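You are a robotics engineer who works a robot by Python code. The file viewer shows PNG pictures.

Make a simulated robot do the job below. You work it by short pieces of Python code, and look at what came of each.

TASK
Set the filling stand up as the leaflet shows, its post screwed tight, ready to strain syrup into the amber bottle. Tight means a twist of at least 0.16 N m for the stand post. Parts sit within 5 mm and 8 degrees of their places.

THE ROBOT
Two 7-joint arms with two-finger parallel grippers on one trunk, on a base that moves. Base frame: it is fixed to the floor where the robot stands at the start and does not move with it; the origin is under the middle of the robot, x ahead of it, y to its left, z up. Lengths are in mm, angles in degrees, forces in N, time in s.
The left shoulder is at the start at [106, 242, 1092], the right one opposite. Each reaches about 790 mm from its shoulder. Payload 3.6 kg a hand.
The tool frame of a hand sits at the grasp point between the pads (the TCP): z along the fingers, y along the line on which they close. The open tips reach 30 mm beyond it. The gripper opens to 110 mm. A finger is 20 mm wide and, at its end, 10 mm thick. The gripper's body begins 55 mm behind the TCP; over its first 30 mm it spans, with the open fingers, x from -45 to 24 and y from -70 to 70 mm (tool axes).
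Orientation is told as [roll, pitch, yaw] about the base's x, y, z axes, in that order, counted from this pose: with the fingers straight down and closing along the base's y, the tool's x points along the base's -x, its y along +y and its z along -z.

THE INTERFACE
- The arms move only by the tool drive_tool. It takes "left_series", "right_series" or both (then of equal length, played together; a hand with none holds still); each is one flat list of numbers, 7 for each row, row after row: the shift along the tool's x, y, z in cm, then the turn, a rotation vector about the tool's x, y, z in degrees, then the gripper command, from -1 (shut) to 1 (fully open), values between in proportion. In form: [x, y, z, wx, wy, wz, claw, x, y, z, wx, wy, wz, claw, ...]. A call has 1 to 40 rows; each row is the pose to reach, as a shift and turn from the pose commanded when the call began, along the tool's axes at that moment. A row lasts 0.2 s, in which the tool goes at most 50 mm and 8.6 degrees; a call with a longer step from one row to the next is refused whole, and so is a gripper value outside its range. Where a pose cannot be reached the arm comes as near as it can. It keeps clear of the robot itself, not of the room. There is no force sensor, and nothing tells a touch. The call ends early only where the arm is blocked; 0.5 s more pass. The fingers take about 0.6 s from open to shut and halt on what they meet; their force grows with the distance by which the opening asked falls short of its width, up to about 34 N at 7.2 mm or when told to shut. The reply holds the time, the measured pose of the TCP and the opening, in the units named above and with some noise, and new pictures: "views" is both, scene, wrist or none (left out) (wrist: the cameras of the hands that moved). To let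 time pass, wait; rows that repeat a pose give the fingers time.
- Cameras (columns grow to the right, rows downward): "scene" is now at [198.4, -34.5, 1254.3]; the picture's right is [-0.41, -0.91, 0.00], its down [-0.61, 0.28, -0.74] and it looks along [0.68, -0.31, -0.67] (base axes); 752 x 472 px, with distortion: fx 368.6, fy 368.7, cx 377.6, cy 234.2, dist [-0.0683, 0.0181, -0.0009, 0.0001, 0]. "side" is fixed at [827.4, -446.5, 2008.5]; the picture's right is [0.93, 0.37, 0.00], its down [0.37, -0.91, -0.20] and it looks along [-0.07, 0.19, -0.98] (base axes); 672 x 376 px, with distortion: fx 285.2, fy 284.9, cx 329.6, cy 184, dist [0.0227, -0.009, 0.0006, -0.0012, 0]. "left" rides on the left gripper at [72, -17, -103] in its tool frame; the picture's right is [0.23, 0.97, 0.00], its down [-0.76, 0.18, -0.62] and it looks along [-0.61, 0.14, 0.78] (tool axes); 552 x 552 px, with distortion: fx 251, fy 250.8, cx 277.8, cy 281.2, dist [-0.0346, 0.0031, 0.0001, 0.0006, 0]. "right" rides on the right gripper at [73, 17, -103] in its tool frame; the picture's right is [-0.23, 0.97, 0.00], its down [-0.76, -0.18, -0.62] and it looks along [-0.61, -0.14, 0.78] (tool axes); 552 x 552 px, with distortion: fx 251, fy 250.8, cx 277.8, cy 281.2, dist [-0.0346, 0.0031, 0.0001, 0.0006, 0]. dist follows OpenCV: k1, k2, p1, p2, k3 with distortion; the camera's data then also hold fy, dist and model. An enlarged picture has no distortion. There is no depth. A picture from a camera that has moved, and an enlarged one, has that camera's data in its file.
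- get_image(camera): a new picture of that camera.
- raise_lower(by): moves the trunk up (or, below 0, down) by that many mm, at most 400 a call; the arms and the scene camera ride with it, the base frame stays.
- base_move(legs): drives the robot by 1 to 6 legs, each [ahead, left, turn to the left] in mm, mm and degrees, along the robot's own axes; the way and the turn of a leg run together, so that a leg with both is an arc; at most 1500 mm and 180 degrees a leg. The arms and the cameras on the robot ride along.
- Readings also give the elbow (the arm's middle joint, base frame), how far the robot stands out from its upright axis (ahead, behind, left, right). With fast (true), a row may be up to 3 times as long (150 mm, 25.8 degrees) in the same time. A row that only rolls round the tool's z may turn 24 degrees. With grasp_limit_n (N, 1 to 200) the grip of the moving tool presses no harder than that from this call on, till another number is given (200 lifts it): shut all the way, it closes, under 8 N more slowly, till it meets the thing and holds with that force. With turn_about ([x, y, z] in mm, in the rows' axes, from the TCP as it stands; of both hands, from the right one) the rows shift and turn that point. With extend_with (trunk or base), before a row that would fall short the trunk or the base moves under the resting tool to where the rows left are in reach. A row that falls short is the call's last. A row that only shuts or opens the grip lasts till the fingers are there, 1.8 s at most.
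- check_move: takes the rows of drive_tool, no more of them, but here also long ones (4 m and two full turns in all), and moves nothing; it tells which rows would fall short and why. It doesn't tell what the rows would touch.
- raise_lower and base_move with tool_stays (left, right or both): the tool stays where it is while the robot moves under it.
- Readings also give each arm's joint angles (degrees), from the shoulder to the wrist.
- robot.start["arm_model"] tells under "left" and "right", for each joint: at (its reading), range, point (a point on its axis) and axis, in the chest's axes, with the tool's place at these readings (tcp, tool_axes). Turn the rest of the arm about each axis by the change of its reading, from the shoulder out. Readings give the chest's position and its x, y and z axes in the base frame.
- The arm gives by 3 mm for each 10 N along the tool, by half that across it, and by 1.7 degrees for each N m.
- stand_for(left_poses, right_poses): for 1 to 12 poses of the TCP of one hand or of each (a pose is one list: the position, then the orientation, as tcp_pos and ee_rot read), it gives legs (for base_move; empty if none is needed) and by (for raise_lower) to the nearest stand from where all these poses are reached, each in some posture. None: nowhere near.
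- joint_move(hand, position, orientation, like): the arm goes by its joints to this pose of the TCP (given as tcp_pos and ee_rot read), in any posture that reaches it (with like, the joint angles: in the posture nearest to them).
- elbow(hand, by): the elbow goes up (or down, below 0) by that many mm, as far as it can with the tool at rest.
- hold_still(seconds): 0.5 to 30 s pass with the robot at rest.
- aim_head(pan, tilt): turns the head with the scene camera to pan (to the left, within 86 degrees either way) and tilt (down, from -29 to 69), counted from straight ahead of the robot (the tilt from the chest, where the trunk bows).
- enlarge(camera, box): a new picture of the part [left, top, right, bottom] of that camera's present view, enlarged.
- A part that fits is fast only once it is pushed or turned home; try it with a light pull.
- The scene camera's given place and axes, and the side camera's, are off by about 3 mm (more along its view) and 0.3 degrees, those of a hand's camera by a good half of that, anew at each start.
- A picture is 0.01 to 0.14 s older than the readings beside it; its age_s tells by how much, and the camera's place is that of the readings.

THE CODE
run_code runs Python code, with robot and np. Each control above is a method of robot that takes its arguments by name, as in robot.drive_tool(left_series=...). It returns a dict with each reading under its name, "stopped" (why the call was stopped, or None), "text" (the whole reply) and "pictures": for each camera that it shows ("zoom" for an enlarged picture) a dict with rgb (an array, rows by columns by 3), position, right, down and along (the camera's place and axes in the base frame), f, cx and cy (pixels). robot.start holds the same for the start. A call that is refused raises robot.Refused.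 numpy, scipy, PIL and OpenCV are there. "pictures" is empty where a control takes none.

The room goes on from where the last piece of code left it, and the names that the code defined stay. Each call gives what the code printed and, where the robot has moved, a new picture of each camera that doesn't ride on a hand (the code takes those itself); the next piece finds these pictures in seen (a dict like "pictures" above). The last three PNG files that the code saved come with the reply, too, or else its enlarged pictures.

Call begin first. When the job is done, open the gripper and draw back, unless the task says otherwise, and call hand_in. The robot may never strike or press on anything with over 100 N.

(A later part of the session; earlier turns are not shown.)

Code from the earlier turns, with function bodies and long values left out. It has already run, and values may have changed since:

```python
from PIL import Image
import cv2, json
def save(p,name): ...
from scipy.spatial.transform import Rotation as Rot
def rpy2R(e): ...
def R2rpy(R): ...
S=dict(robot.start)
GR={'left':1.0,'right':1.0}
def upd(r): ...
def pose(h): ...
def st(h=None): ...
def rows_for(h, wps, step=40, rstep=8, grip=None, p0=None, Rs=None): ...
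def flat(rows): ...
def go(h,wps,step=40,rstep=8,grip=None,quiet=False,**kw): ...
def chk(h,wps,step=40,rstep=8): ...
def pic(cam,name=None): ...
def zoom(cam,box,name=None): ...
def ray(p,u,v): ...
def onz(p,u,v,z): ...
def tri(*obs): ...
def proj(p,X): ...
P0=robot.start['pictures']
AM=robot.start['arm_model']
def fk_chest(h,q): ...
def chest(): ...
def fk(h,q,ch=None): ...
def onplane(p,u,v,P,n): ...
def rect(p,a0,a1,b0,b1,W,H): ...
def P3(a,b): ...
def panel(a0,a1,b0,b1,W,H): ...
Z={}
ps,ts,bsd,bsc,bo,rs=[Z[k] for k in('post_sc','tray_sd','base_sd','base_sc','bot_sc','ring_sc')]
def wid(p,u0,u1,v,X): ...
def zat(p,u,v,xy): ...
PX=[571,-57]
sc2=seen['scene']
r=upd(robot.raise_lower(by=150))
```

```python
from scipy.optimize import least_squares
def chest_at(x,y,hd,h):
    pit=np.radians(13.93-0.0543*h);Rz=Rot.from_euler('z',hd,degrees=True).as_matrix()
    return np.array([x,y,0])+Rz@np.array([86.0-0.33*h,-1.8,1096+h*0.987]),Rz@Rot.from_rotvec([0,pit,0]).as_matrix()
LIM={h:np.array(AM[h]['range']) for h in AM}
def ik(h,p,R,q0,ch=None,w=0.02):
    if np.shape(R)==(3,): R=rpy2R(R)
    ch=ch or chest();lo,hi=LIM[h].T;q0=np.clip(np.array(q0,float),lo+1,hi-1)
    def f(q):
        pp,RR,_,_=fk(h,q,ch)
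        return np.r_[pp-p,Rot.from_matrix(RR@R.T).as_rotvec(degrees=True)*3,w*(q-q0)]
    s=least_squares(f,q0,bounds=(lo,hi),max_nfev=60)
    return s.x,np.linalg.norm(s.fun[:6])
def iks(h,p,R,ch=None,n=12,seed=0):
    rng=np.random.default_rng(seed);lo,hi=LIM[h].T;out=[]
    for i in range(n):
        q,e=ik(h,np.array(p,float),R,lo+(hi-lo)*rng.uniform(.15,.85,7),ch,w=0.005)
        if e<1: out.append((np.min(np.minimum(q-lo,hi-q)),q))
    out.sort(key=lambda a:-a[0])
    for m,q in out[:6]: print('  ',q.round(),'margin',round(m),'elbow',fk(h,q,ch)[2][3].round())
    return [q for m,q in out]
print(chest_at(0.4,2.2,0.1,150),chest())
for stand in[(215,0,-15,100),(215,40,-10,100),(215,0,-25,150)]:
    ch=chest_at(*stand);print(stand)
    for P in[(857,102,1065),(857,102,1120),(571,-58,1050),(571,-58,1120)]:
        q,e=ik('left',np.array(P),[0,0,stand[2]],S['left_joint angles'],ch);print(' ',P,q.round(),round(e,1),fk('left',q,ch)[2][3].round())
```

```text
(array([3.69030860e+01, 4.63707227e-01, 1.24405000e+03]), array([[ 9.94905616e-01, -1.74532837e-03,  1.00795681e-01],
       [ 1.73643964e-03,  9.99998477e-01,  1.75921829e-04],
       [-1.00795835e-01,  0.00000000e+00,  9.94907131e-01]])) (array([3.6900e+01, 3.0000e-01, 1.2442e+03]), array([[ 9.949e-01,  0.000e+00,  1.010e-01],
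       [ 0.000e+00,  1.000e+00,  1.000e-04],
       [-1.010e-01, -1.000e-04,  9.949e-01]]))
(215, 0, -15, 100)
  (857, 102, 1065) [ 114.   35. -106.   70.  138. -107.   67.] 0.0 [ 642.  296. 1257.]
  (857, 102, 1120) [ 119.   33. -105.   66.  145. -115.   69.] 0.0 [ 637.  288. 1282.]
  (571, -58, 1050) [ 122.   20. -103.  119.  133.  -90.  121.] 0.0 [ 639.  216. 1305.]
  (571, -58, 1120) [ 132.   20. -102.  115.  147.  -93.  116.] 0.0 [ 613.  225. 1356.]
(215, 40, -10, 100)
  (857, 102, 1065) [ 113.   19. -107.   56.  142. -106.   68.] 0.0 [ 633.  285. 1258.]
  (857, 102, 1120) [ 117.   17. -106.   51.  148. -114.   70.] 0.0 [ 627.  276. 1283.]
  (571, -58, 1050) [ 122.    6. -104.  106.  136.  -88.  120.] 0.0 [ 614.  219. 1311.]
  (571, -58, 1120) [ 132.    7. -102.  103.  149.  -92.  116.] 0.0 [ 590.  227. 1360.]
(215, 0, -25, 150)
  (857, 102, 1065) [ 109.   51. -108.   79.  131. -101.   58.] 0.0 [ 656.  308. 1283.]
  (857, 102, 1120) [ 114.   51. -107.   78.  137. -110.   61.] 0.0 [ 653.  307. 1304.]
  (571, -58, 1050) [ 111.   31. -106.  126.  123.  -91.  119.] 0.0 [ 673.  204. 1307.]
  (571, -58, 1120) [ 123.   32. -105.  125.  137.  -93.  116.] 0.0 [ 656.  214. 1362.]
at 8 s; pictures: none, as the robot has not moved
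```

```python
for yaw in(0,30,60,90,-30):
    q,e=ik('right',np.array([380,-330,1300]),[0,0,yaw],S['right_joint angles']);print(yaw,q.round(),round(e,1),fk('right',q)[2][3].round())
iks('right',[380,-330,1300],[0,0,0]);
chk('right',[([380,-330,1300],[0,0,60])])
```

```text
0 [ 170.   54. -138.  109.  -91.  115. -172.] 27.3 [ 130. -484. 1427.]
30 [ 170.   57. -134.  121.  -95.  104. -172.] 88.8 [ 127. -491. 1418.]
60 [ 170.   54. -134.  132. -101.   93. -172.] 148.7 [ 130. -481. 1430.]
90 [ 170.   41. -146.  143. -117.   75. -172.] 199.9 [ 146. -432. 1474.]
-30 [ 154.   59. -117.  104. -108.  136. -159.] 0.0 [ 164. -495. 1390.]
   [  2. 147.  13. 104. -64.  99. 168.] margin 0 elbow [ 101. -406. 1505.]
   [  2. 147.  13. 104. -64.  99. 168.] margin 0 elbow [ 101. -406. 1505.]
   [ -24.  122.   60.  104. -106.  134.  172.] margin 0 elbow [ 161. -494. 1396.]
right hand would fall short: row 1, 2, 3, 4, 5, 6, 7, 8 (row 1: joint 7 at its end (1 is at the shoulder); short by 22.0 mm and 6.0 degrees; another posture of the arm reaches the last pose; with extend_with the robot looks for a place from which the rows are in reach)
at 8 s; pictures: scene, side
```

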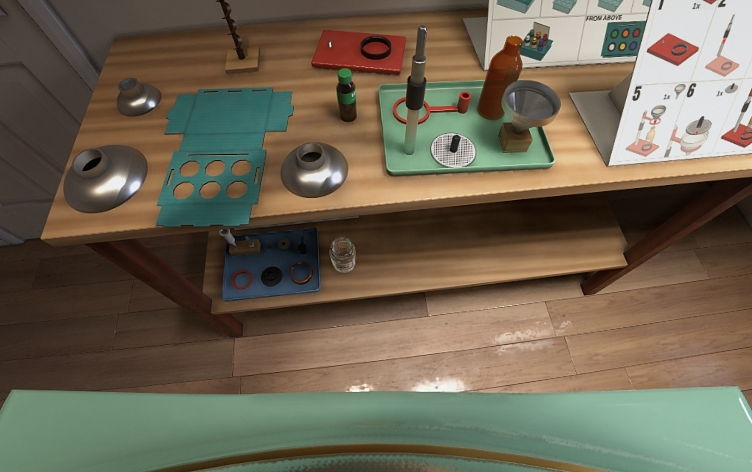

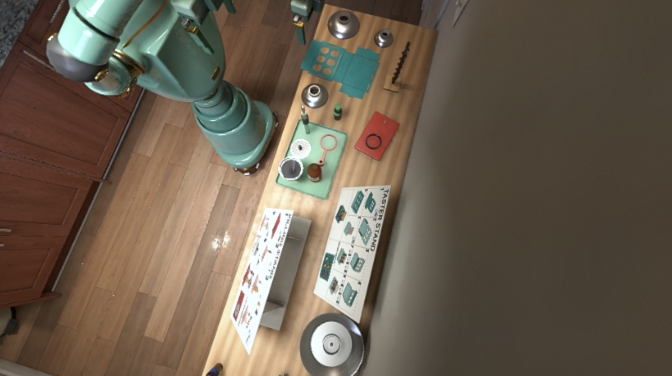

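```python
r=chk('right',[([380,-360,1320],[0,0,-60])])
if 'every row' in r['text']:
    go('right',[([380,-360,1320],[0,0,-60])])
    r=upd(robot.base_move(legs=[[150,10,-12]]));print(r['text'])
```

```text
every row is in reach
right [383.2, -362.4, 1321.8] [0.0, -0.1, -59.7] w 109.9 q [159.2, 58.7, -122.6, 97.6, -112.5, 142.0, -140.3] el [148.7, -497.6, 1400.8]
 t 11.1 stopped None base [0.3, 2.2, 0.1] trunk [-360.0, 404.0]
clock: 13.9
left_tcp_pos: [693.2, 11.5, 1273.8]
left_ee_rot: [0.0, 0.0, -12.2]
left_width: 110.2
left_joint angles: [129.7, 19.1, -106.4, 67.5, 163.1, -122.0, 88.1]
left_elbow: [523.0, 237.0, 1407.0]
right_tcp_pos: [446.4, -440.7, 1321.6]
right_ee_rot: [-0.1, -0.2, -71.9]
right_width: 109.9
right_joint angles: [159.1, 58.6, -122.5, 97.5, -112.5, 141.9, -140.2]
right_elbow: [190.8, -520.6, 1402.9]
trunk travel left (down, up): [-359.0, 404.0]
robot x, y, heading: [148.6, -1.7, -12.2]
stands out: [580.0, 317.0, 392.0, 570.0]
chest position: [183.9, -12.8, 1246.0]
chest axes: [[0.9724, -0.2107, -0.1005], [0.2118, 0.9773, -0.0001], [0.0982, -0.0212, 0.9949]]
head pan, tilt: [0.0, 61.9]
at 14 s; pictures: scene, side
```

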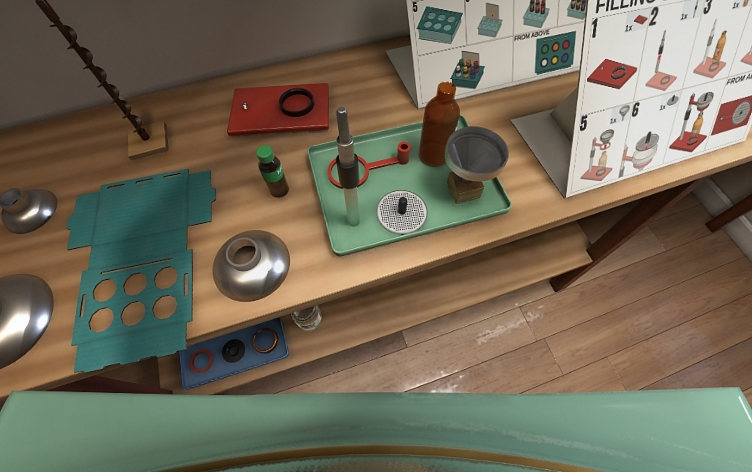

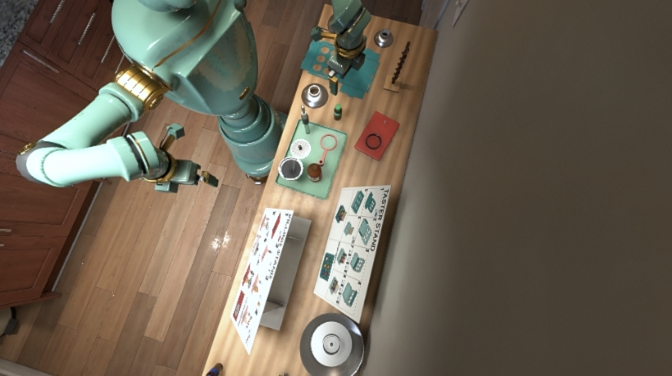

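```python
r=upd(robot.base_move(legs=[[55,25,0]]));print(r['stopped'])
r=upd(robot.raise_lower(by=-40));st()
upd(robot.aim_head(pan=12,tilt=40))
sc=pic('scene')
def mark(p,pts,name=None,col=(255,255,0),r=3,scale=1):
    im=cv2.resize(p['rgb'],None,fx=scale,fy=scale,interpolation=cv2.INTER_CUBIC) if scale!=1 else p['rgb'].copy()
    for u,v in proj(p,pts):
        cv2.circle(im,(int(round(((u+.5)*scale-.5)*16)),int(round(((v+.5)*scale-.5)*16))),r*16,col,1,cv2.LINE_AA,4)
    if name: Image.fromarray(im).save(name)
    return im
def zoomat(cam,p,X,half,name=None):
    u,v=proj(p,X)[0];H,W=p['rgb'].shape[:2];hx=half*W/H
    u=np.clip(u,hx,W-hx);v=np.clip(v,half,H-half)
    return zoom(cam,[u-hx,v-half,u+hx,v+half],name)
z=zoomat('scene',sc,[857,102,880],40);mark(z,[[856.7,102.1,885.9],[842.3,3,886.5]],'z1.png')
z=zoomat('scene',sc,[570,-58,1040],60);mark(z,[[570,-57.5,1099.6],[571,-58,1051.3]],'z2.png')
```

```text
None
left [751.5, 23.9, 1233.6] [0.1, -0.1, -12.2] w 110.2 q [131.9, 20.7, -105.7, 71.3, 162.6, -121.3, 89.9] el [587.5, 260.5, 1368.2]
right [505.8, -425.7, 1283.2] [0.0, -0.2, -71.8] w 109.9 q [163.4, 59.8, -124.3, 100.0, -111.5, 141.7, -139.2] el [252.5, -514.2, 1360.6]
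 t 16.7 stopped None base [208.0, 9.0, -12.2] trunk [-319.0, 444.0]
at 18 s; pictures: scene, side, z1.png, z2.png
```

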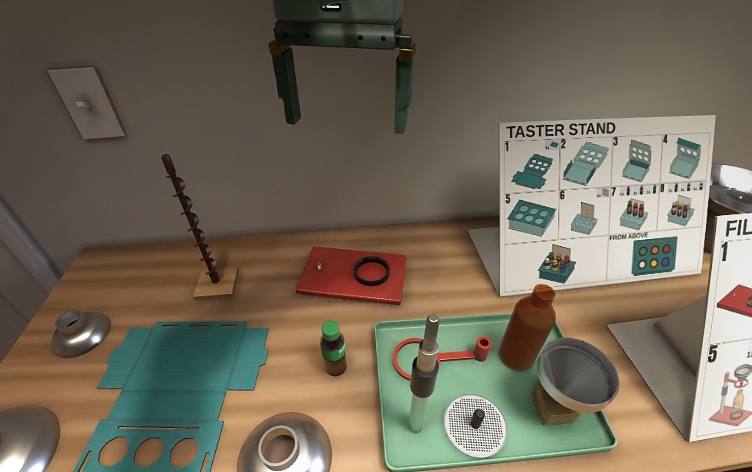

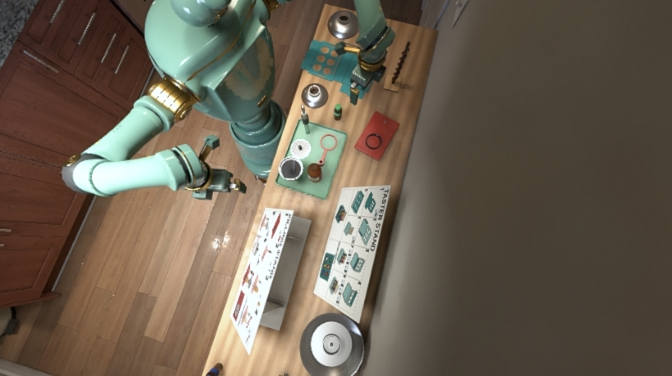

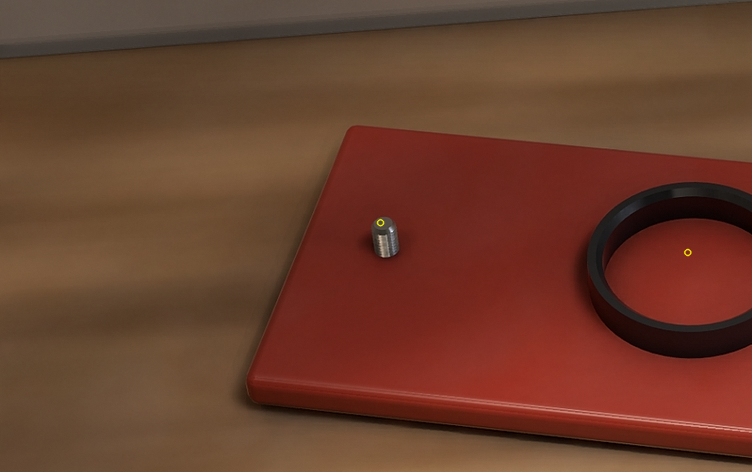

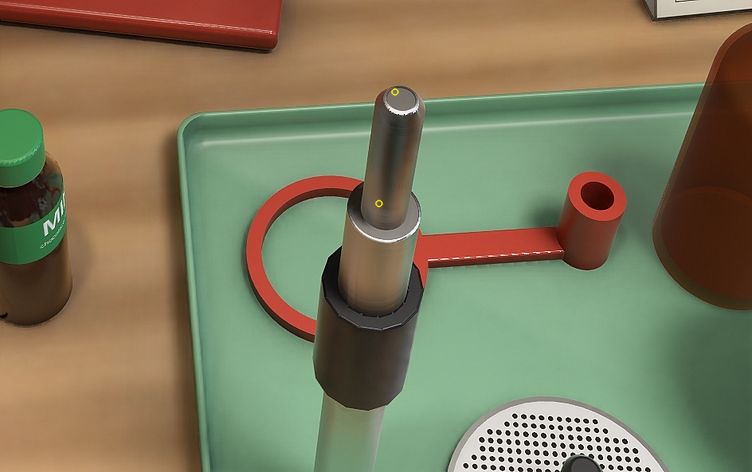

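```python
r=chk('left',[([571,-58,1233],[0,0,0]),([571,-58,1160],[0,0,0])])
if 'every row' in r['text']:
    go('left',[([571,-58,1233],[0,0,0]),([571,-58,1160],[0,0,0])])
    l=pic('left');mark(l,[[570,-57.5,1099.6],[571,-58,861]],'l.png',scale=2)
```

```text
every row is in reach
left [568.4, -57.9, 1160.2] [0.1, -0.1, -0.2] w 110.2 q [122.9, 16.1, -89.2, 107.0, 151.0, -110.0, 138.8] el [609.0, 225.9, 1334.2]
 t 19.9 stopped None base [208.0, 8.9, -12.2] trunk [-319.0, 444.0]
at 20 s; pictures: scene, side, l.png
```

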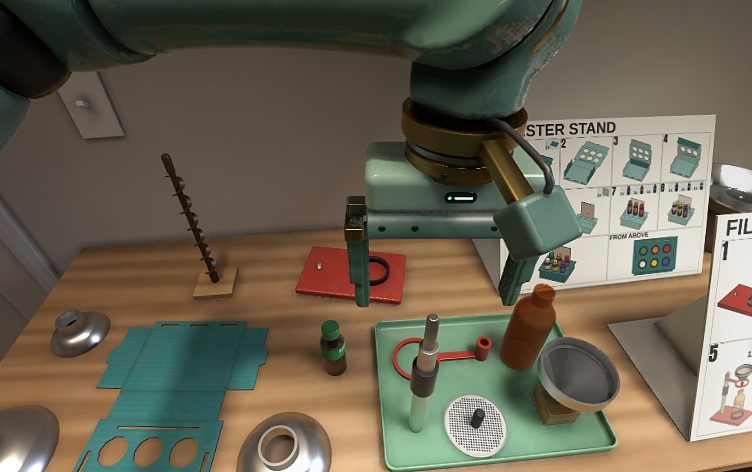

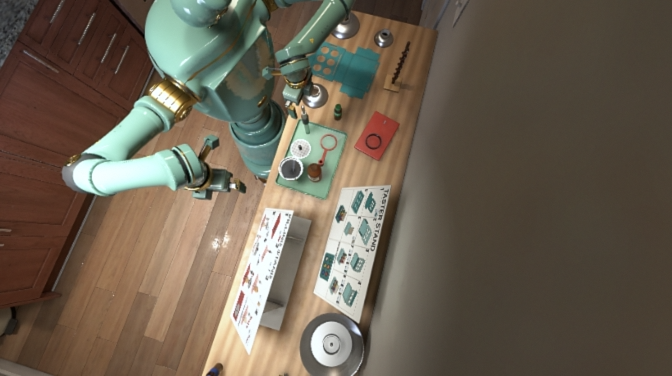

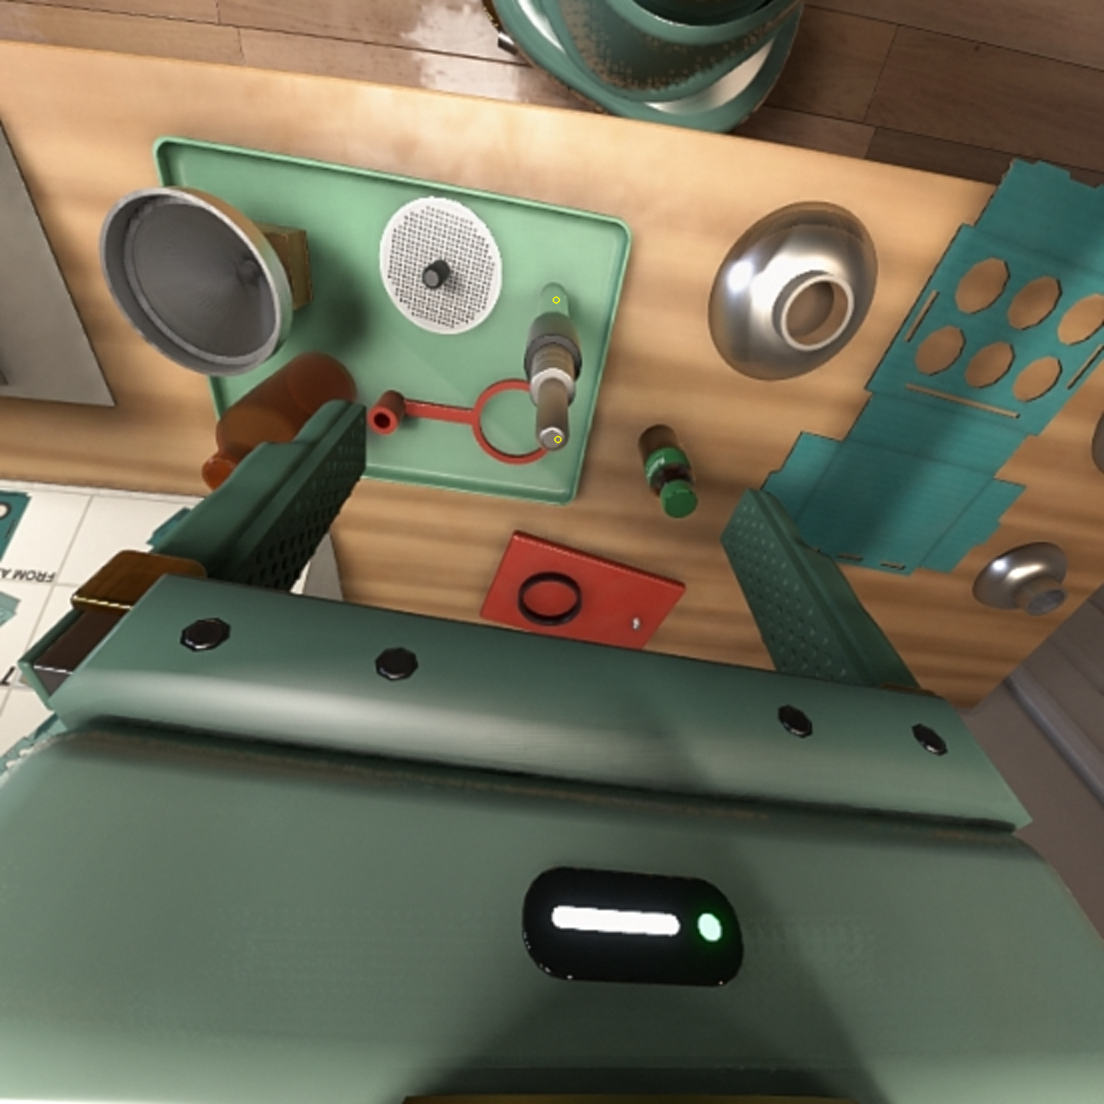

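```python
def meas(h,n=4):
    P=[];Rs=[]
    for i in range(n):
        r=upd(robot.hold_still(seconds=0.5));p,R=pose(h);P.append(p);Rs.append(R)
    R=Rot.from_matrix(np.array(Rs)).mean().as_matrix()
    S[h+'_tcp_pos']=np.mean(P,0).round(2).tolist();S[h+'_ee_rot']=R2rpy(R).round(3).tolist()
    return np.array(P),R
P,R=meas('left',6);print(P,R2rpy(R))
print(robot.get_image(camera='left').keys())
def rollrows(h,deg,g=None,dz=0,step=20,about=None):
    n=int(np.ceil(abs(deg)/step));g=GR[h] if g is None else g
    return [[0,0,dz*i/n/10,0,0,deg*i/n,g] for i in range(1,n+1)]
rw=rollrows('left',290)
print(robot.check_move(left_series=flat(rw))['text'])
```

```text
[[ 568.8  -58.  1160.2]
 [ 568.8  -58.  1160.3]
 [ 568.8  -58.1 1160.3]
 [ 568.7  -58.1 1160.3]
 [ 568.7  -58.1 1160.3]
 [ 568.8  -58.1 1160.3]] [ 0.  -0.1 -0.2]
dict_keys(['stopped', 'text', 'taken', 'pictures'])
every row is in reach
at 23 s; pictures: scene, side
```

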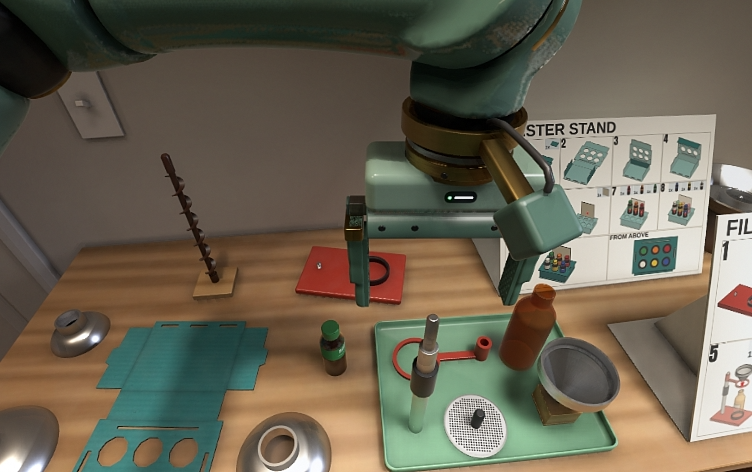

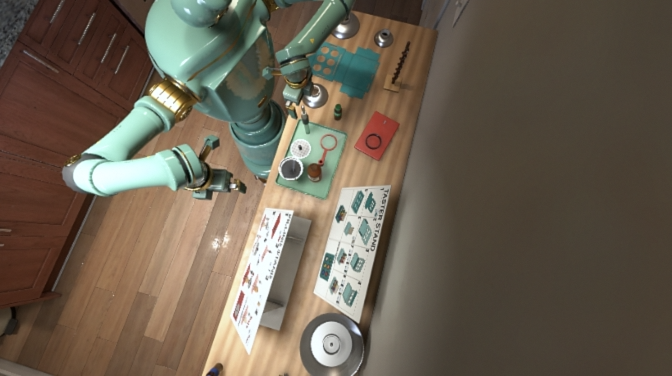

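```python
def roll(h,deg,**kw):
    r=upd(robot.drive_tool(**{h+'_series':flat(rollrows(h,deg,**kw))}));return r
V=[]
for i in range(4):
    if i: roll('left',90)
    meas('left',1);st('left')
    l=pic('left');z=zoomat('left',l,[570,-58.5,1075],46)
    V.append((pose('left'),l,z))
ims=[mark(v[2],[[570,-58.5,1099.6],[570,-58.5,1051.3]]) for v in V]
Image.fromarray(np.vstack([np.hstack(ims[:2]),np.hstack(ims[2:])])).save('z1.png');print(ims[0].shape,V[0][2]['f'])
```

```text
left [568.8, -58.1, 1160.3] [0.0, -0.1, -0.2] w 110.2 q [122.9, 16.1, -89.2, 106.9, 151.1, -110.0, 138.8] el [609.0, 225.9, 1334.2]
 t 23.5 stopped None base [208.0, 8.9, -12.2] trunk [-319.0, 444.0]
left [570.8, -57.0, 1160.1] [-0.2, -0.3, -90.0] w 110.2 q [108.1, 14.2, -72.6, 106.9, 155.4, -133.5, 68.0] el [630.5, 214.6, 1266.8]
 t 25.4 stopped None base [208.0, 8.9, -12.2] trunk [-319.0, 444.0]
left [570.7, -58.4, 1160.4] [0.0, -0.2, 180.0] w 110.2 q [108.4, 13.7, -72.9, 106.1, 155.7, -133.8, -22.2] el [630.0, 210.7, 1265.8]
 t 27.3 stopped None base [208.0, 8.9, -12.2] trunk [-319.0, 444.0]
left [569.6, -58.4, 1161.0] [0.1, 0.1, 90.2] w 110.2 q [107.2, 13.7, -72.2, 106.6, 155.5, -134.7, -110.9] el [632.7, 213.6, 1262.3]
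 t 29.3 stopped None base [208.0, 8.9, -12.2] trunk [-319.0, 444.0]
(552, 552, 3) 1485.3
at 29 s; pictures: scene, side, z1.png
```

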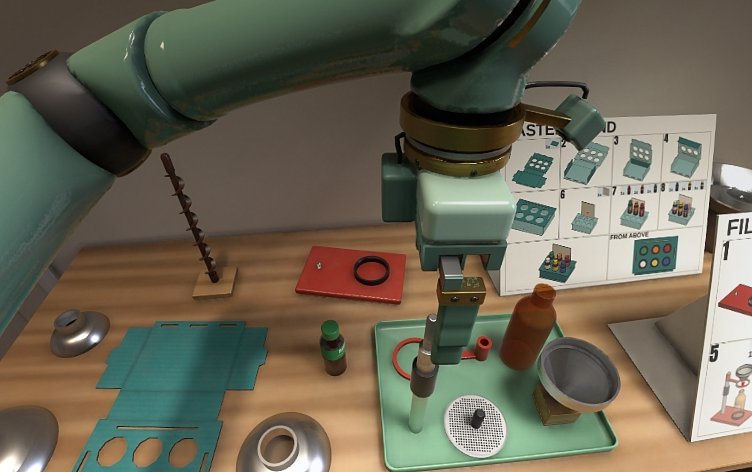

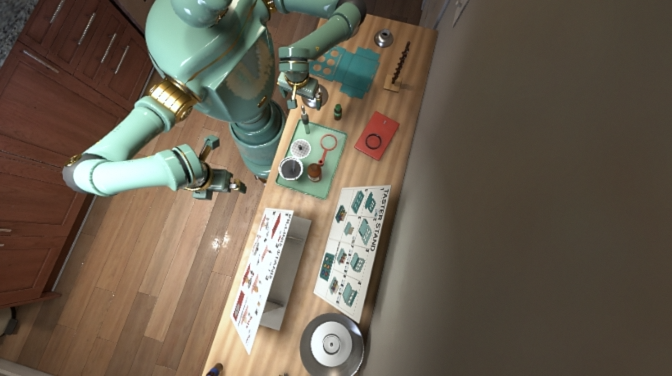

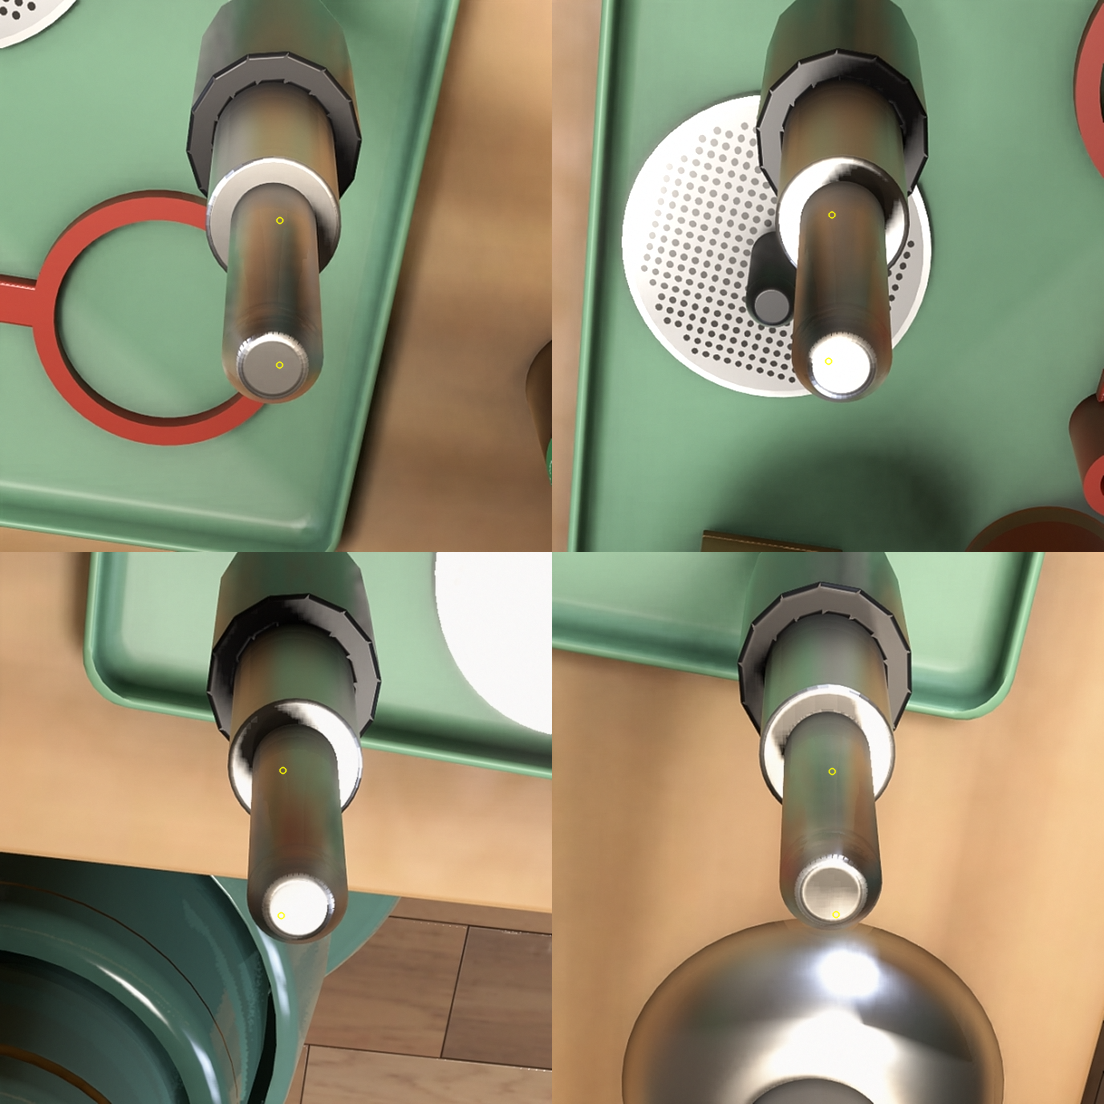

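```python
tops=[(272,367),(289.5,365),(298,354.5),(279,341)]
shs=[(273.5,221),(291,221),(295,210),(275,198)]
print(tri(*[(V[i][2],*tops[i]) for i in range(4)]),tri(*[(V[i][2],*shs[i]) for i in range(4)]))
def f(x):
    out=[]
    for i in range(4):
        z=dict(V[i][2]);z['position']=z['position']+z['right']*x[6]
        out+=list(proj(z,x[:3])[0]-tops[i])+list(proj(z,x[3:6])[0]-shs[i])
    return out
s=least_squares(f,[570,-58,1100,570,-58,1051,0]);print(s.x.round(2),np.round(s.fun,1))
for i in range(4):
    (p,R),l,z=V[i];print(R.T@(z['position']-p),R.T@z['along'])
z=V[0][2];print('pin',wid(z,223,323,0,s.x[:3]-[0,0,5]),'body',wid(z,206,341,0,s.x[3:6]),'sleeve',wid(z,187,361,0,[570,-59,1015]))
```

```text
(array([ 571.2,  -59.8, 1098. ]), array([0.7, 0.7, 0.7, 0.5])) (array([ 571.3,  -59.9, 1049.2]), array([0.8, 0.7, 0.5, 0.6]))
[ 5.71220e+02 -5.97900e+01  1.09801e+03  5.71260e+02 -5.99200e+01
  1.04911e+03 -5.30000e-01] [-1.3 -1.1 -2.  -0.  -1.3  1.9 -1.5 -0.5  0.  -4.1  2.7 -3.6  1.5  3.3
  2.1  4.1]
[  71.65981905  -17.25087427 -103.42522744] [-0.60664323  0.14212321  0.78225998]
[  72.55917009  -16.46111918 -103.42450576] [-0.60600654  0.14103368  0.78289624]
[  73.83617114  -16.3        -104.35837212] [-0.6061687  0.1366     0.7835207]
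[  72.65060118  -19.66635463 -103.60784065] [-0.60836253  0.14041883  0.78118566]
pin 12.161538070015181 body 19.535275337641306 sleeve 28.225847020803872
at 29 s; pictures: none, as the robot has not moved
```

```python
def camR(p): 
    M=np.array([p['right'],p['down'],p['along']],float).T;U,_,Vt=np.linalg.svd(M);return U@Vt
PAIRS={'left':[(v[0][0],v[0][1],np.array(v[2]['position']),camR(v[2])) for v in V],'right':[]}
def mount(h):
    P=PAIRS[h]
    t=np.mean([R.T@(c-p) for p,R,c,C in P],0);M=Rot.from_matrix(np.array([R.T@C for p,R,c,C in P])).mean().as_matrix()
    nom=np.array([72,-17,-103.]) if h=='left' else np.array([73,17,-103.])
    return np.clip(t,nom-.5,nom+.5),M
def tp(h,add=True,show=True):
    upd(robot.hold_still(seconds=0.5))
    c=pic(h);p,R=pose(h)
    if add: PAIRS[h].append((p,R,np.array(c['position']),camR(c)))
    t,M=mount(h);Rt=camR(c)@M.T;pt=np.array(c['position'])-Rt@t
    if show: print('read',p,np.round(R2rpy(R),1),'cam-derived',pt.round(1),R2rpy(Rt).round(2),'w',S[h+'_width'])
    S[h+'_tcp_pos']=pt.round(2).tolist();S[h+'_ee_rot']=R2rpy(Rt).round(3).tolist()
    return c
def gw(w): return w/110*2-1
tp('left')
go('left',[([571.2,-59.8,1135],[0,0,90],gw(50)),(None,None),(None,None)])
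tp('left')
go('left',[([571.2,-59.8,1075],[0,0,90])],step=20)
l=tp('left')
print(mount('left'))
zoomat('left',l,[571.2,-59.8,1050],110,'z1.png')
sc=pic('scene');zoomat('scene',sc,[571.2,-59.8,1070],70,'z2.png');
```

```text
read [ 569.6  -58.4 1161.1] [ 0.1  0.1 90.2] cam-derived [ 571.7  -58.3 1161.3] [1.100e-01 1.000e-02 9.023e+01] w 110.2
left [569.0, -59.9, 1133.3] [-0.3, -0.2, 89.6] w 50.1 q [103.1, 13.6, -72.9, 109.1, 150.7, -133.9, -110.8] el [634.2, 211.0, 1241.4]
 t 30.5 stopped None base [208.0, 8.9, -12.2] trunk [-319.0, 444.0]
read [ 569.   -60.2 1133.8] [-0.4 -0.1 89.7] cam-derived [ 568.   -58.8 1134.5] [-2.900e-01 -6.000e-02  8.972e+01] w 50.1
left [572.5, -61.1, 1074.7] [0.2, -0.1, 89.7] w 50.1 q [93.7, 13.7, -74.5, 111.0, 140.7, -132.8, -112.3] el [636.8, 211.1, 1188.7]
 t 32.2 stopped None base [208.0, 8.9, -12.2] trunk [-319.0, 444.0]
read [ 572.5  -61.2 1074.7] [ 0.2 -0.1 89.7] cam-derived [ 574.5  -61.7 1075.1] [ 0.23 -0.16 89.76] w 50.1
(array([  72.44388274,  -17.5       , -103.5       ]), array([[ 2.26726192e-01, -7.61611498e-01, -6.07077558e-01],
       [ 9.73958188e-01,  1.77823039e-01,  1.40657084e-01],
       [ 8.26323832e-04, -6.23158803e-01,  7.82094894e-01]]))
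at 33 s; pictures: scene, side, z1.png, z2.png
```

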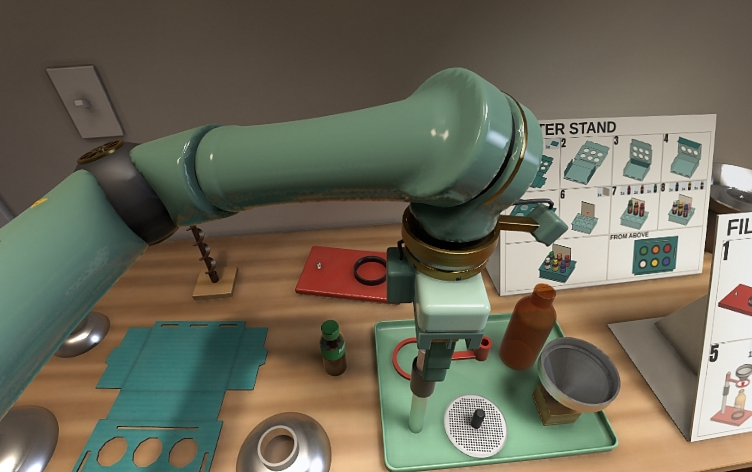

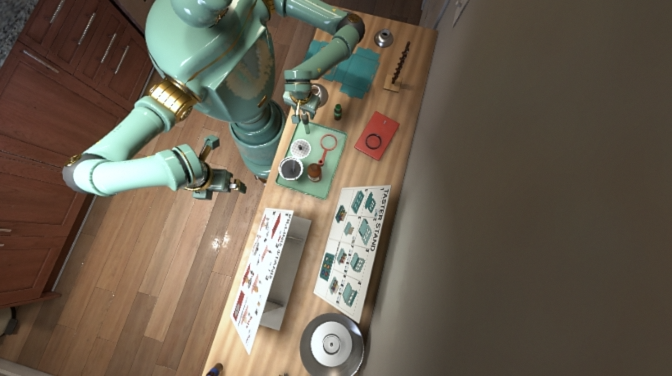

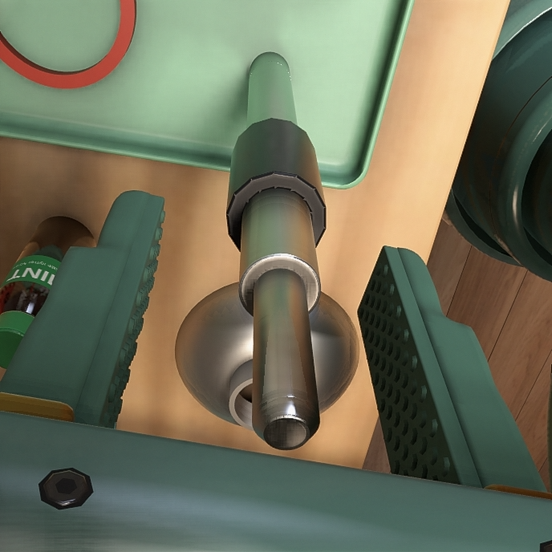

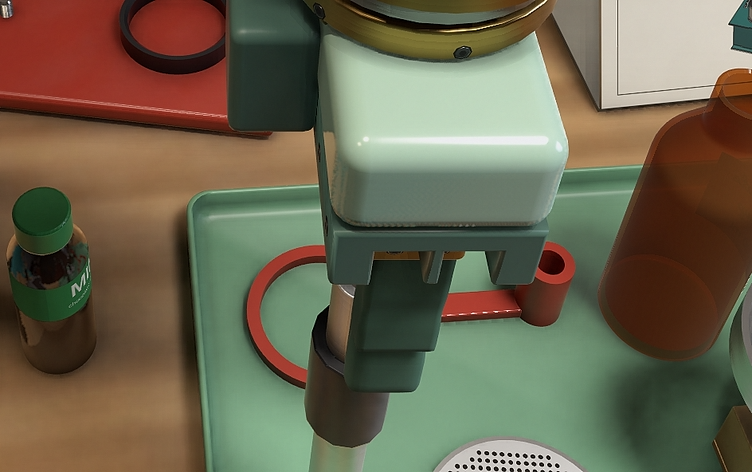

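```python
def circ(c,r,n=24,R=np.eye(3)):
    a=np.linspace(0,2*np.pi,n,endpoint=False);return np.array(c)+(np.c_[r*np.cos(a),r*np.sin(a),0*a])@R.T
def tips(h,w=None):
    p,R=pose(h);w=S[h+'_width'] if w is None else w
    return np.array([p+R@[x,s*w/2,30] for x in(-10,0,10) for s in(-1,1)])
z=zoomat('left',l,[571.2,-59.8,1050],110)
pts=np.vstack([circ([571.2,-59.8,1049.1],9.75,12),circ([571.2,-59.8,1098],4,8),circ([571.2,-59.8,861],9.75,8),tips('left')])
mark(z,pts,'z1.png',r=2,scale=2)
for i in range(3): tp('left',add=False)
```

```text
read [ 574.2  -61.8 1075.1] [ 0.1 -0.1 90.3] cam-derived [ 574.   -62.  1076.5] [ 2.900e-01 -9.000e-02  9.017e+01] w 50.1
read [ 574.3  -61.8 1075.1] [ 0.1 -0.1 90.3] cam-derived [ 574.   -62.  1076.5] [ 2.900e-01 -9.000e-02  9.017e+01] w 50.1
read [ 574.2  -61.8 1075.1] [ 0.1 -0.1 90.3] cam-derived [ 574.   -62.  1076.5] [ 2.900e-01 -9.000e-02  9.017e+01] w 50.1
at 34 s; pictures: scene, side, z1.png
```

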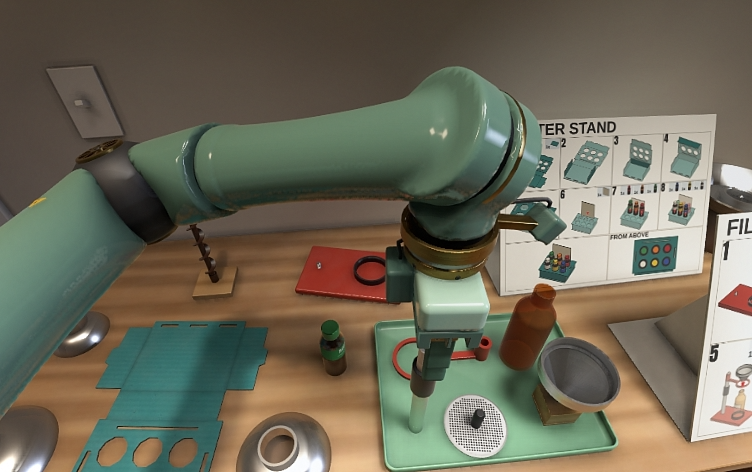

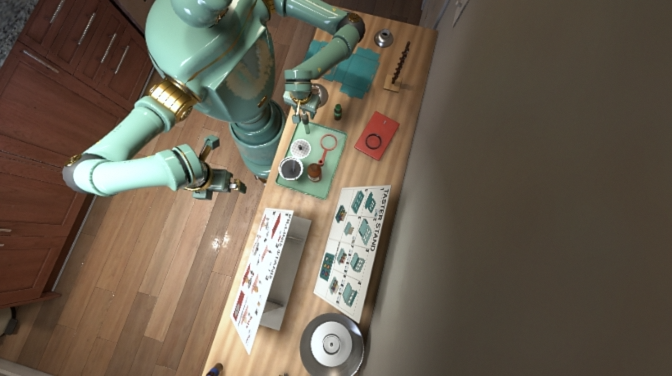

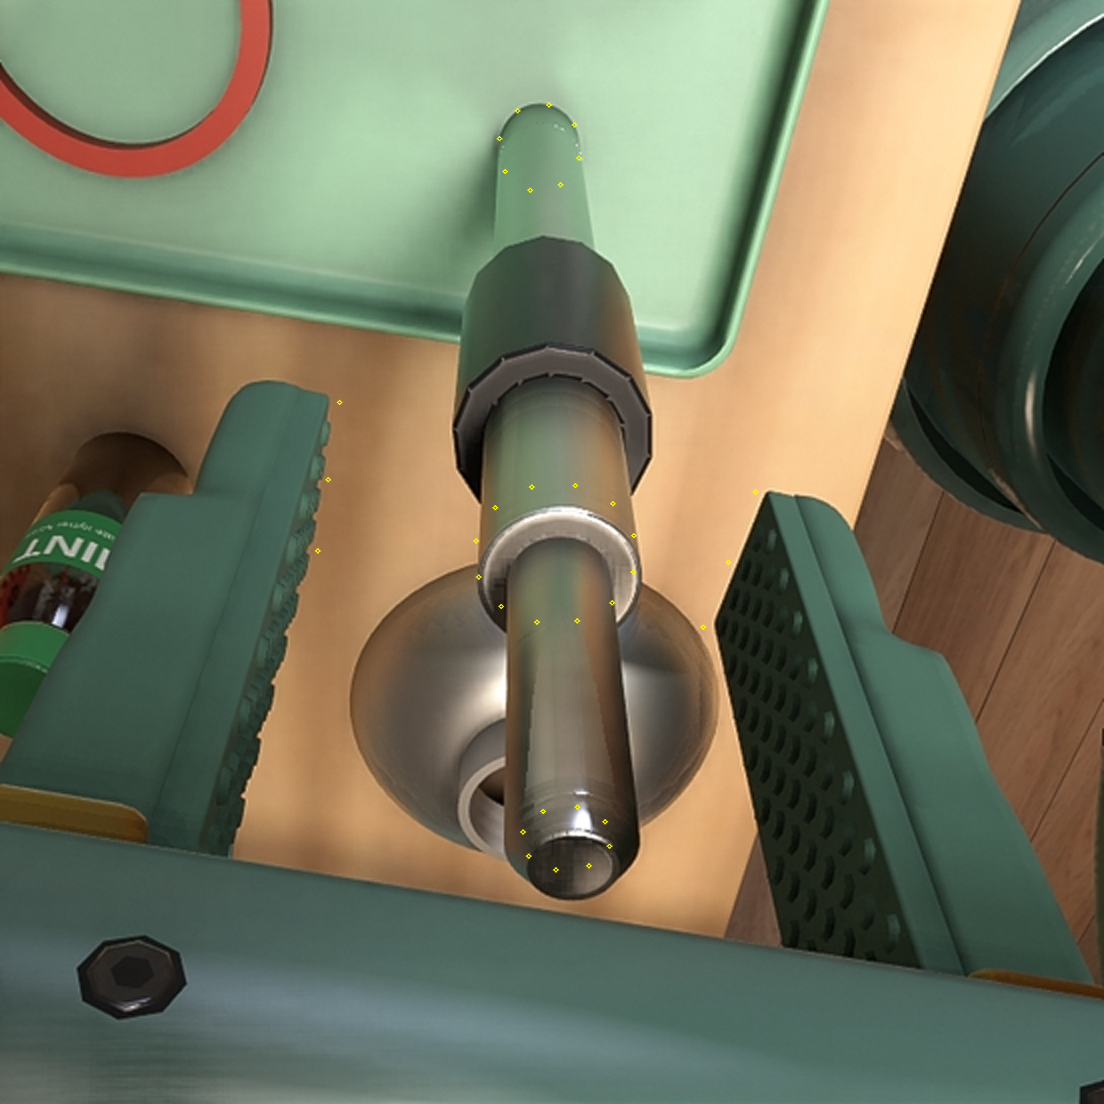

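```python
MT={'left':(np.array([72.3,-17.2,-103.3]),mount('left')[1])}
Mr=np.array([[-0.2268,0.9739,0.0],[-0.7617,-0.1777,-0.623],[-0.6065,-0.1414,0.7822]]).T;U,_,Vt=np.linalg.svd(Mr);MT['right']=(np.array([72.6,17.1,-103.3]),U@Vt)
Ml=np.array([[0.2268,0.9739,0.0],[-0.7617,0.1777,-0.623],[-0.6065,0.1414,0.7822]]).T;U,_,Vt=np.linalg.svd(Ml);MT['left']=(np.array([72.4,-17.1,-103.3]),U@Vt)
def withpose(pc,h,p,R):
    z=dict(pc);t,M=MT[h];C=R@M;z['position']=p+R@t;z['right'],z['down'],z['along']=C.T;return z
VV=[withpose(V[i][2],'left',np.array([570.5,-58.3,1160.7]),rpy2R([0,-0.1,-90*i])) for i in range(4)]
print(tri(*[(VV[i],*tops[i]) for i in range(4)]),tri(*[(VV[i],*shs[i]) for i in range(4)]))
for i in range(4):
    o,d=ray(VV[i],*tops[i]);o2,d2=ray(VV[i],*shs[i]);print(onz(VV[i],*tops[i],1099.5).round(1),onz(VV[i],*shs[i],1051).round(1))
```

```text
(array([ 570.5,  -60.2, 1100.3]), array([1. , 0.5, 0.1, 1.4])) (array([ 570.6,  -60.3, 1052.1]), array([0.9, 0.6, 0.3, 1.4]))
[ 571.6  -59.4 1099.5] [ 571.5  -59.4 1051. ]
[ 571.   -60.4 1099.5] [ 571.4  -60.6 1051. ]
[ 570.1  -60.2 1099.5] [ 570.   -60.2 1051. ]
[ 569.5  -61.  1099.5] [ 569.7  -61.1 1051. ]
at 34 s; pictures: none, as the robot has not moved
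```

```python
CMD={'left':[np.array([573.2,-60.8,1075.2]),rpy2R([0.13,-0.09,90])],'right':list(pose('right'))}
NOBS={'left':10,'right':1}
LAST={'left':[],'right':[]}
def obs(h,p,R,learn=True):
    # nudge the estimate of the commanded pose towards a fresh noisy reading
    if not learn: return
    if any(np.linalg.norm(p-x)<0.35 for x in LAST[h][-2:]): return
    LAST[h].append(p);NOBS[h]=min(NOBS[h]+1,14);a=1/NOBS[h]
    CMD[h][0]=CMD[h][0]+a*(p-CMD[h][0])
    CMD[h][1]=Rot.from_rotvec(a*Rot.from_matrix(R@CMD[h][1].T).as_rotvec()).as_matrix()@CMD[h][1]
def reset(h): CMD[h]=list(pose(h));NOBS[h]=1;LAST[h]=[]
def drive(h,rows,learn=True,quiet=False,**kw):
    r=upd(robot.drive_tool(**{h+'_series':flat(rows)},**kw))
    p,R=CMD[h];e=rows[-1];ta=np.array(kw.get('turn_about',[0,0,0]),float)
    Rn=R@Rot.from_rotvec(e[3:6],degrees=True).as_matrix();pn=p+R@(np.array(e[:3])*10+ta)-Rn@ta
    CMD[h]=[pn,Rn];GR[h]=e[6]
    pr,Rr=pose(h);dp=pr-pn;dr=Rot.from_matrix(Rr@Rn.T).as_rotvec(degrees=True)
    bad=r['stopped'] or 'short' in r['text']
    if bad: print('!!',r['text'])
    elif np.linalg.norm(dp)<5: obs(h,pr,Rr,learn)
    if not quiet: print(h,'cmd',CMD[h][0].round(1),R2rpy(CMD[h][1]).round(1),'read-cmd',dp.round(1),dr.round(2),'w',S[h+'_width'],'q',np.round(S[h+'_joint angles']),'t',S['clock'])
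    return r
def mv(h,wps,step=40,rstep=8,grip=None,check=True,**kw):
    rows,g=rows_for(h,wps,step,rstep,grip,p0=CMD[h][0],Rs=CMD[h][1]);assert len(rows)<=40,len(rows)
    if check:
        t=robot.check_move(**{h+'_series':flat(rows)})['text']
        if 'every row' not in t: raise RuntimeError(t)
    return drive(h,rows,**kw)
def roll(h,deg,g=None,dz=0,step=20,hold=0,**kw):
    rows=rollrows(h,deg,g,dz,step);rows+= [rows[-1]]*hold
    return drive(h,rows,**kw)
def grip(h,g,n=3,**kw): return drive(h,[[0,0,0,0,0,0,g]]*n,**kw)
def hcam(h,learn=True):
    c=pic(h);t,M=MT[h];R=camR(c)@M.T;p=np.array(c['position'])-R@t
    if np.linalg.norm(p-CMD[h][0])<5: obs(h,p,R,learn)
    else: print('cam-derived far off',p.round(1),CMD[h][0].round(1))
    return withpose(c,h,*CMD[h])
def hzoom(h,X,half,c=None):
    c=c or hcam(h);return withpose(zoomat(h,c,X,half),h,*CMD[h])
def tips(h,w=None):
    p,R=CMD[h];w=S[h+'_width'] if w is None else w
    return np.array([p+R@[x,s*w/2,30] for x in(-10,0,10) for s in(-1,1)])
PO=np.array([570.5,-60.2])
def postpts(xy,zb=861.5): return np.vstack([circ([*xy,zb+190.2],9.75,12),circ([*xy,zb+238.5],4,8),circ([*xy,zb],9.75,8)])
mv('left',[([*PO,1075],[0,0,90]),(None,None)])
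ims=[]
z=hzoom('left',[*PO,1055],80);ims.append(mark(z,np.vstack([postpts(PO),tips('left')]),r=2));za=z
roll('left',-90)
z=hzoom('left',[*PO,1055],80);ims.append(mark(z,np.vstack([postpts(PO),tips('left')]),r=2));zb=z
Image.fromarray(cv2.resize(np.hstack(ims),None,fx=1.5,fy=1.5,interpolation=cv2.INTER_CUBIC)).save('z1.png')
```

```text
left cmd [ 570.5  -60.2 1074.9] [ 0.  0. 90.] read-cmd [-0.2 -0.3 -0.6] [-0.4  0.1  0.2] w 50.1 q [  94.   14.  -74.  112.  140. -132. -112.] t 35.0
left cmd [ 570.7  -60.2 1074.8] [ 1.000e-01 -0.000e+00 -1.799e+02] read-cmd [ 0.7  1.  -0.3] [-0.04  0.07  0.27] w 50.1 q [ 111.   16.  -91.  112.  136. -106.  -39.] t 36.5
at 36 s; pictures: scene, side, z1.png
```

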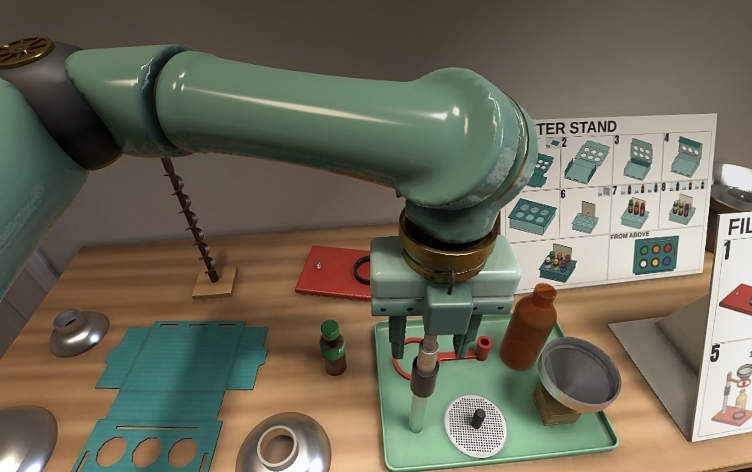

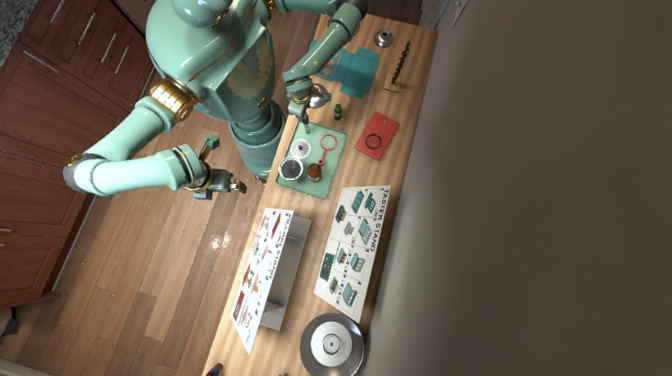

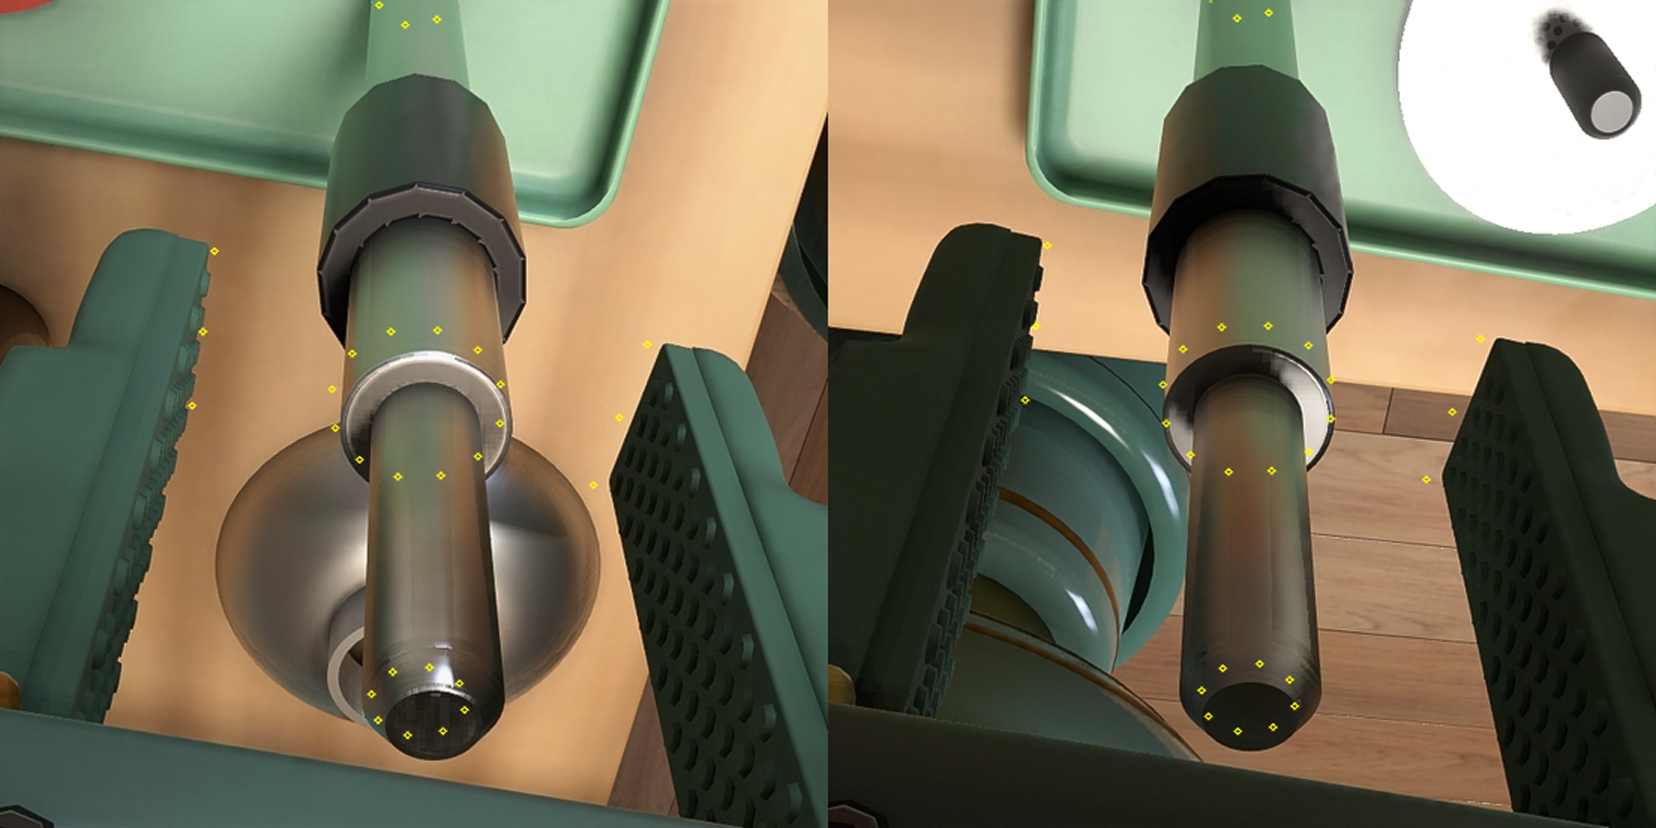

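```python
zc=hzoom('left',[*PO,900],46);mark(zc,postpts(PO),'z1.png',r=2)
OB=[(VV[i],tops[i],shs[i]) for i in range(4)]+[(za,(432/1.5,725/1.5),(426/1.5,422/1.5)),(zb,(422/1.5,716/1.5),(422/1.5,417/1.5))]
def biased(z,b):
    z=dict(z);C=np.array([z['right'],z['down'],z['along']]).T
    z['position']=z['position']+C@b[:3];C=C@Rot.from_rotvec(b[3:6],degrees=True).as_matrix();z['right'],z['down'],z['along']=C.T;return z
def f(x):
    out=[]
    for k,(z,t,s_) in enumerate(OB):
        z=biased(z,x[4:10]);z['position']=z['position']+x[10+3*k:13+3*k]
        out+=list((proj(z,[x[0],x[1],x[2]])[0]-t)/1.0)+list((proj(z,[x[0],x[1],x[3]])[0]-s_)/1.0)
    return np.r_[out,x[4:7]/1.2,x[7:10]/0.15,x[10:]/0.5,(x[2]-x[3]-48.3)/0.7]
s=least_squares(f,np.r_[570.5,-60,1100,1052,np.zeros(6+18)]);print(s.x[:10].round(2),s.x[10:].reshape(-1,3).round(1),np.round(s.fun[:24],1))
```

```text
[ 5.70310e+02 -6.01500e+01  1.10258e+03  1.05527e+03 -5.10000e-01
  3.80000e-01  3.10000e-01 -9.00000e-02 -1.00000e-02  1.00000e-02] [[-0.6 -0.1 -0.3]
 [-0.2 -0.1  0.2]
 [-0.2 -0.6  0.2]
 [ 0.1  1.2  0.3]
 [ 0.5 -0.3 -0.4]
 [ 0.4 -0.1  0.1]] [-0.1 -0.6  0.2  0.4  0.8  1.  -1.1 -1.1  0.1  0.2  0.3 -0.  -0.8 -0.5
  0.7  1.2 -0.4 -0.3  0.3  0.   0.5  0.6 -0.5 -1. ]
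at 36 s; pictures: z1.png
```

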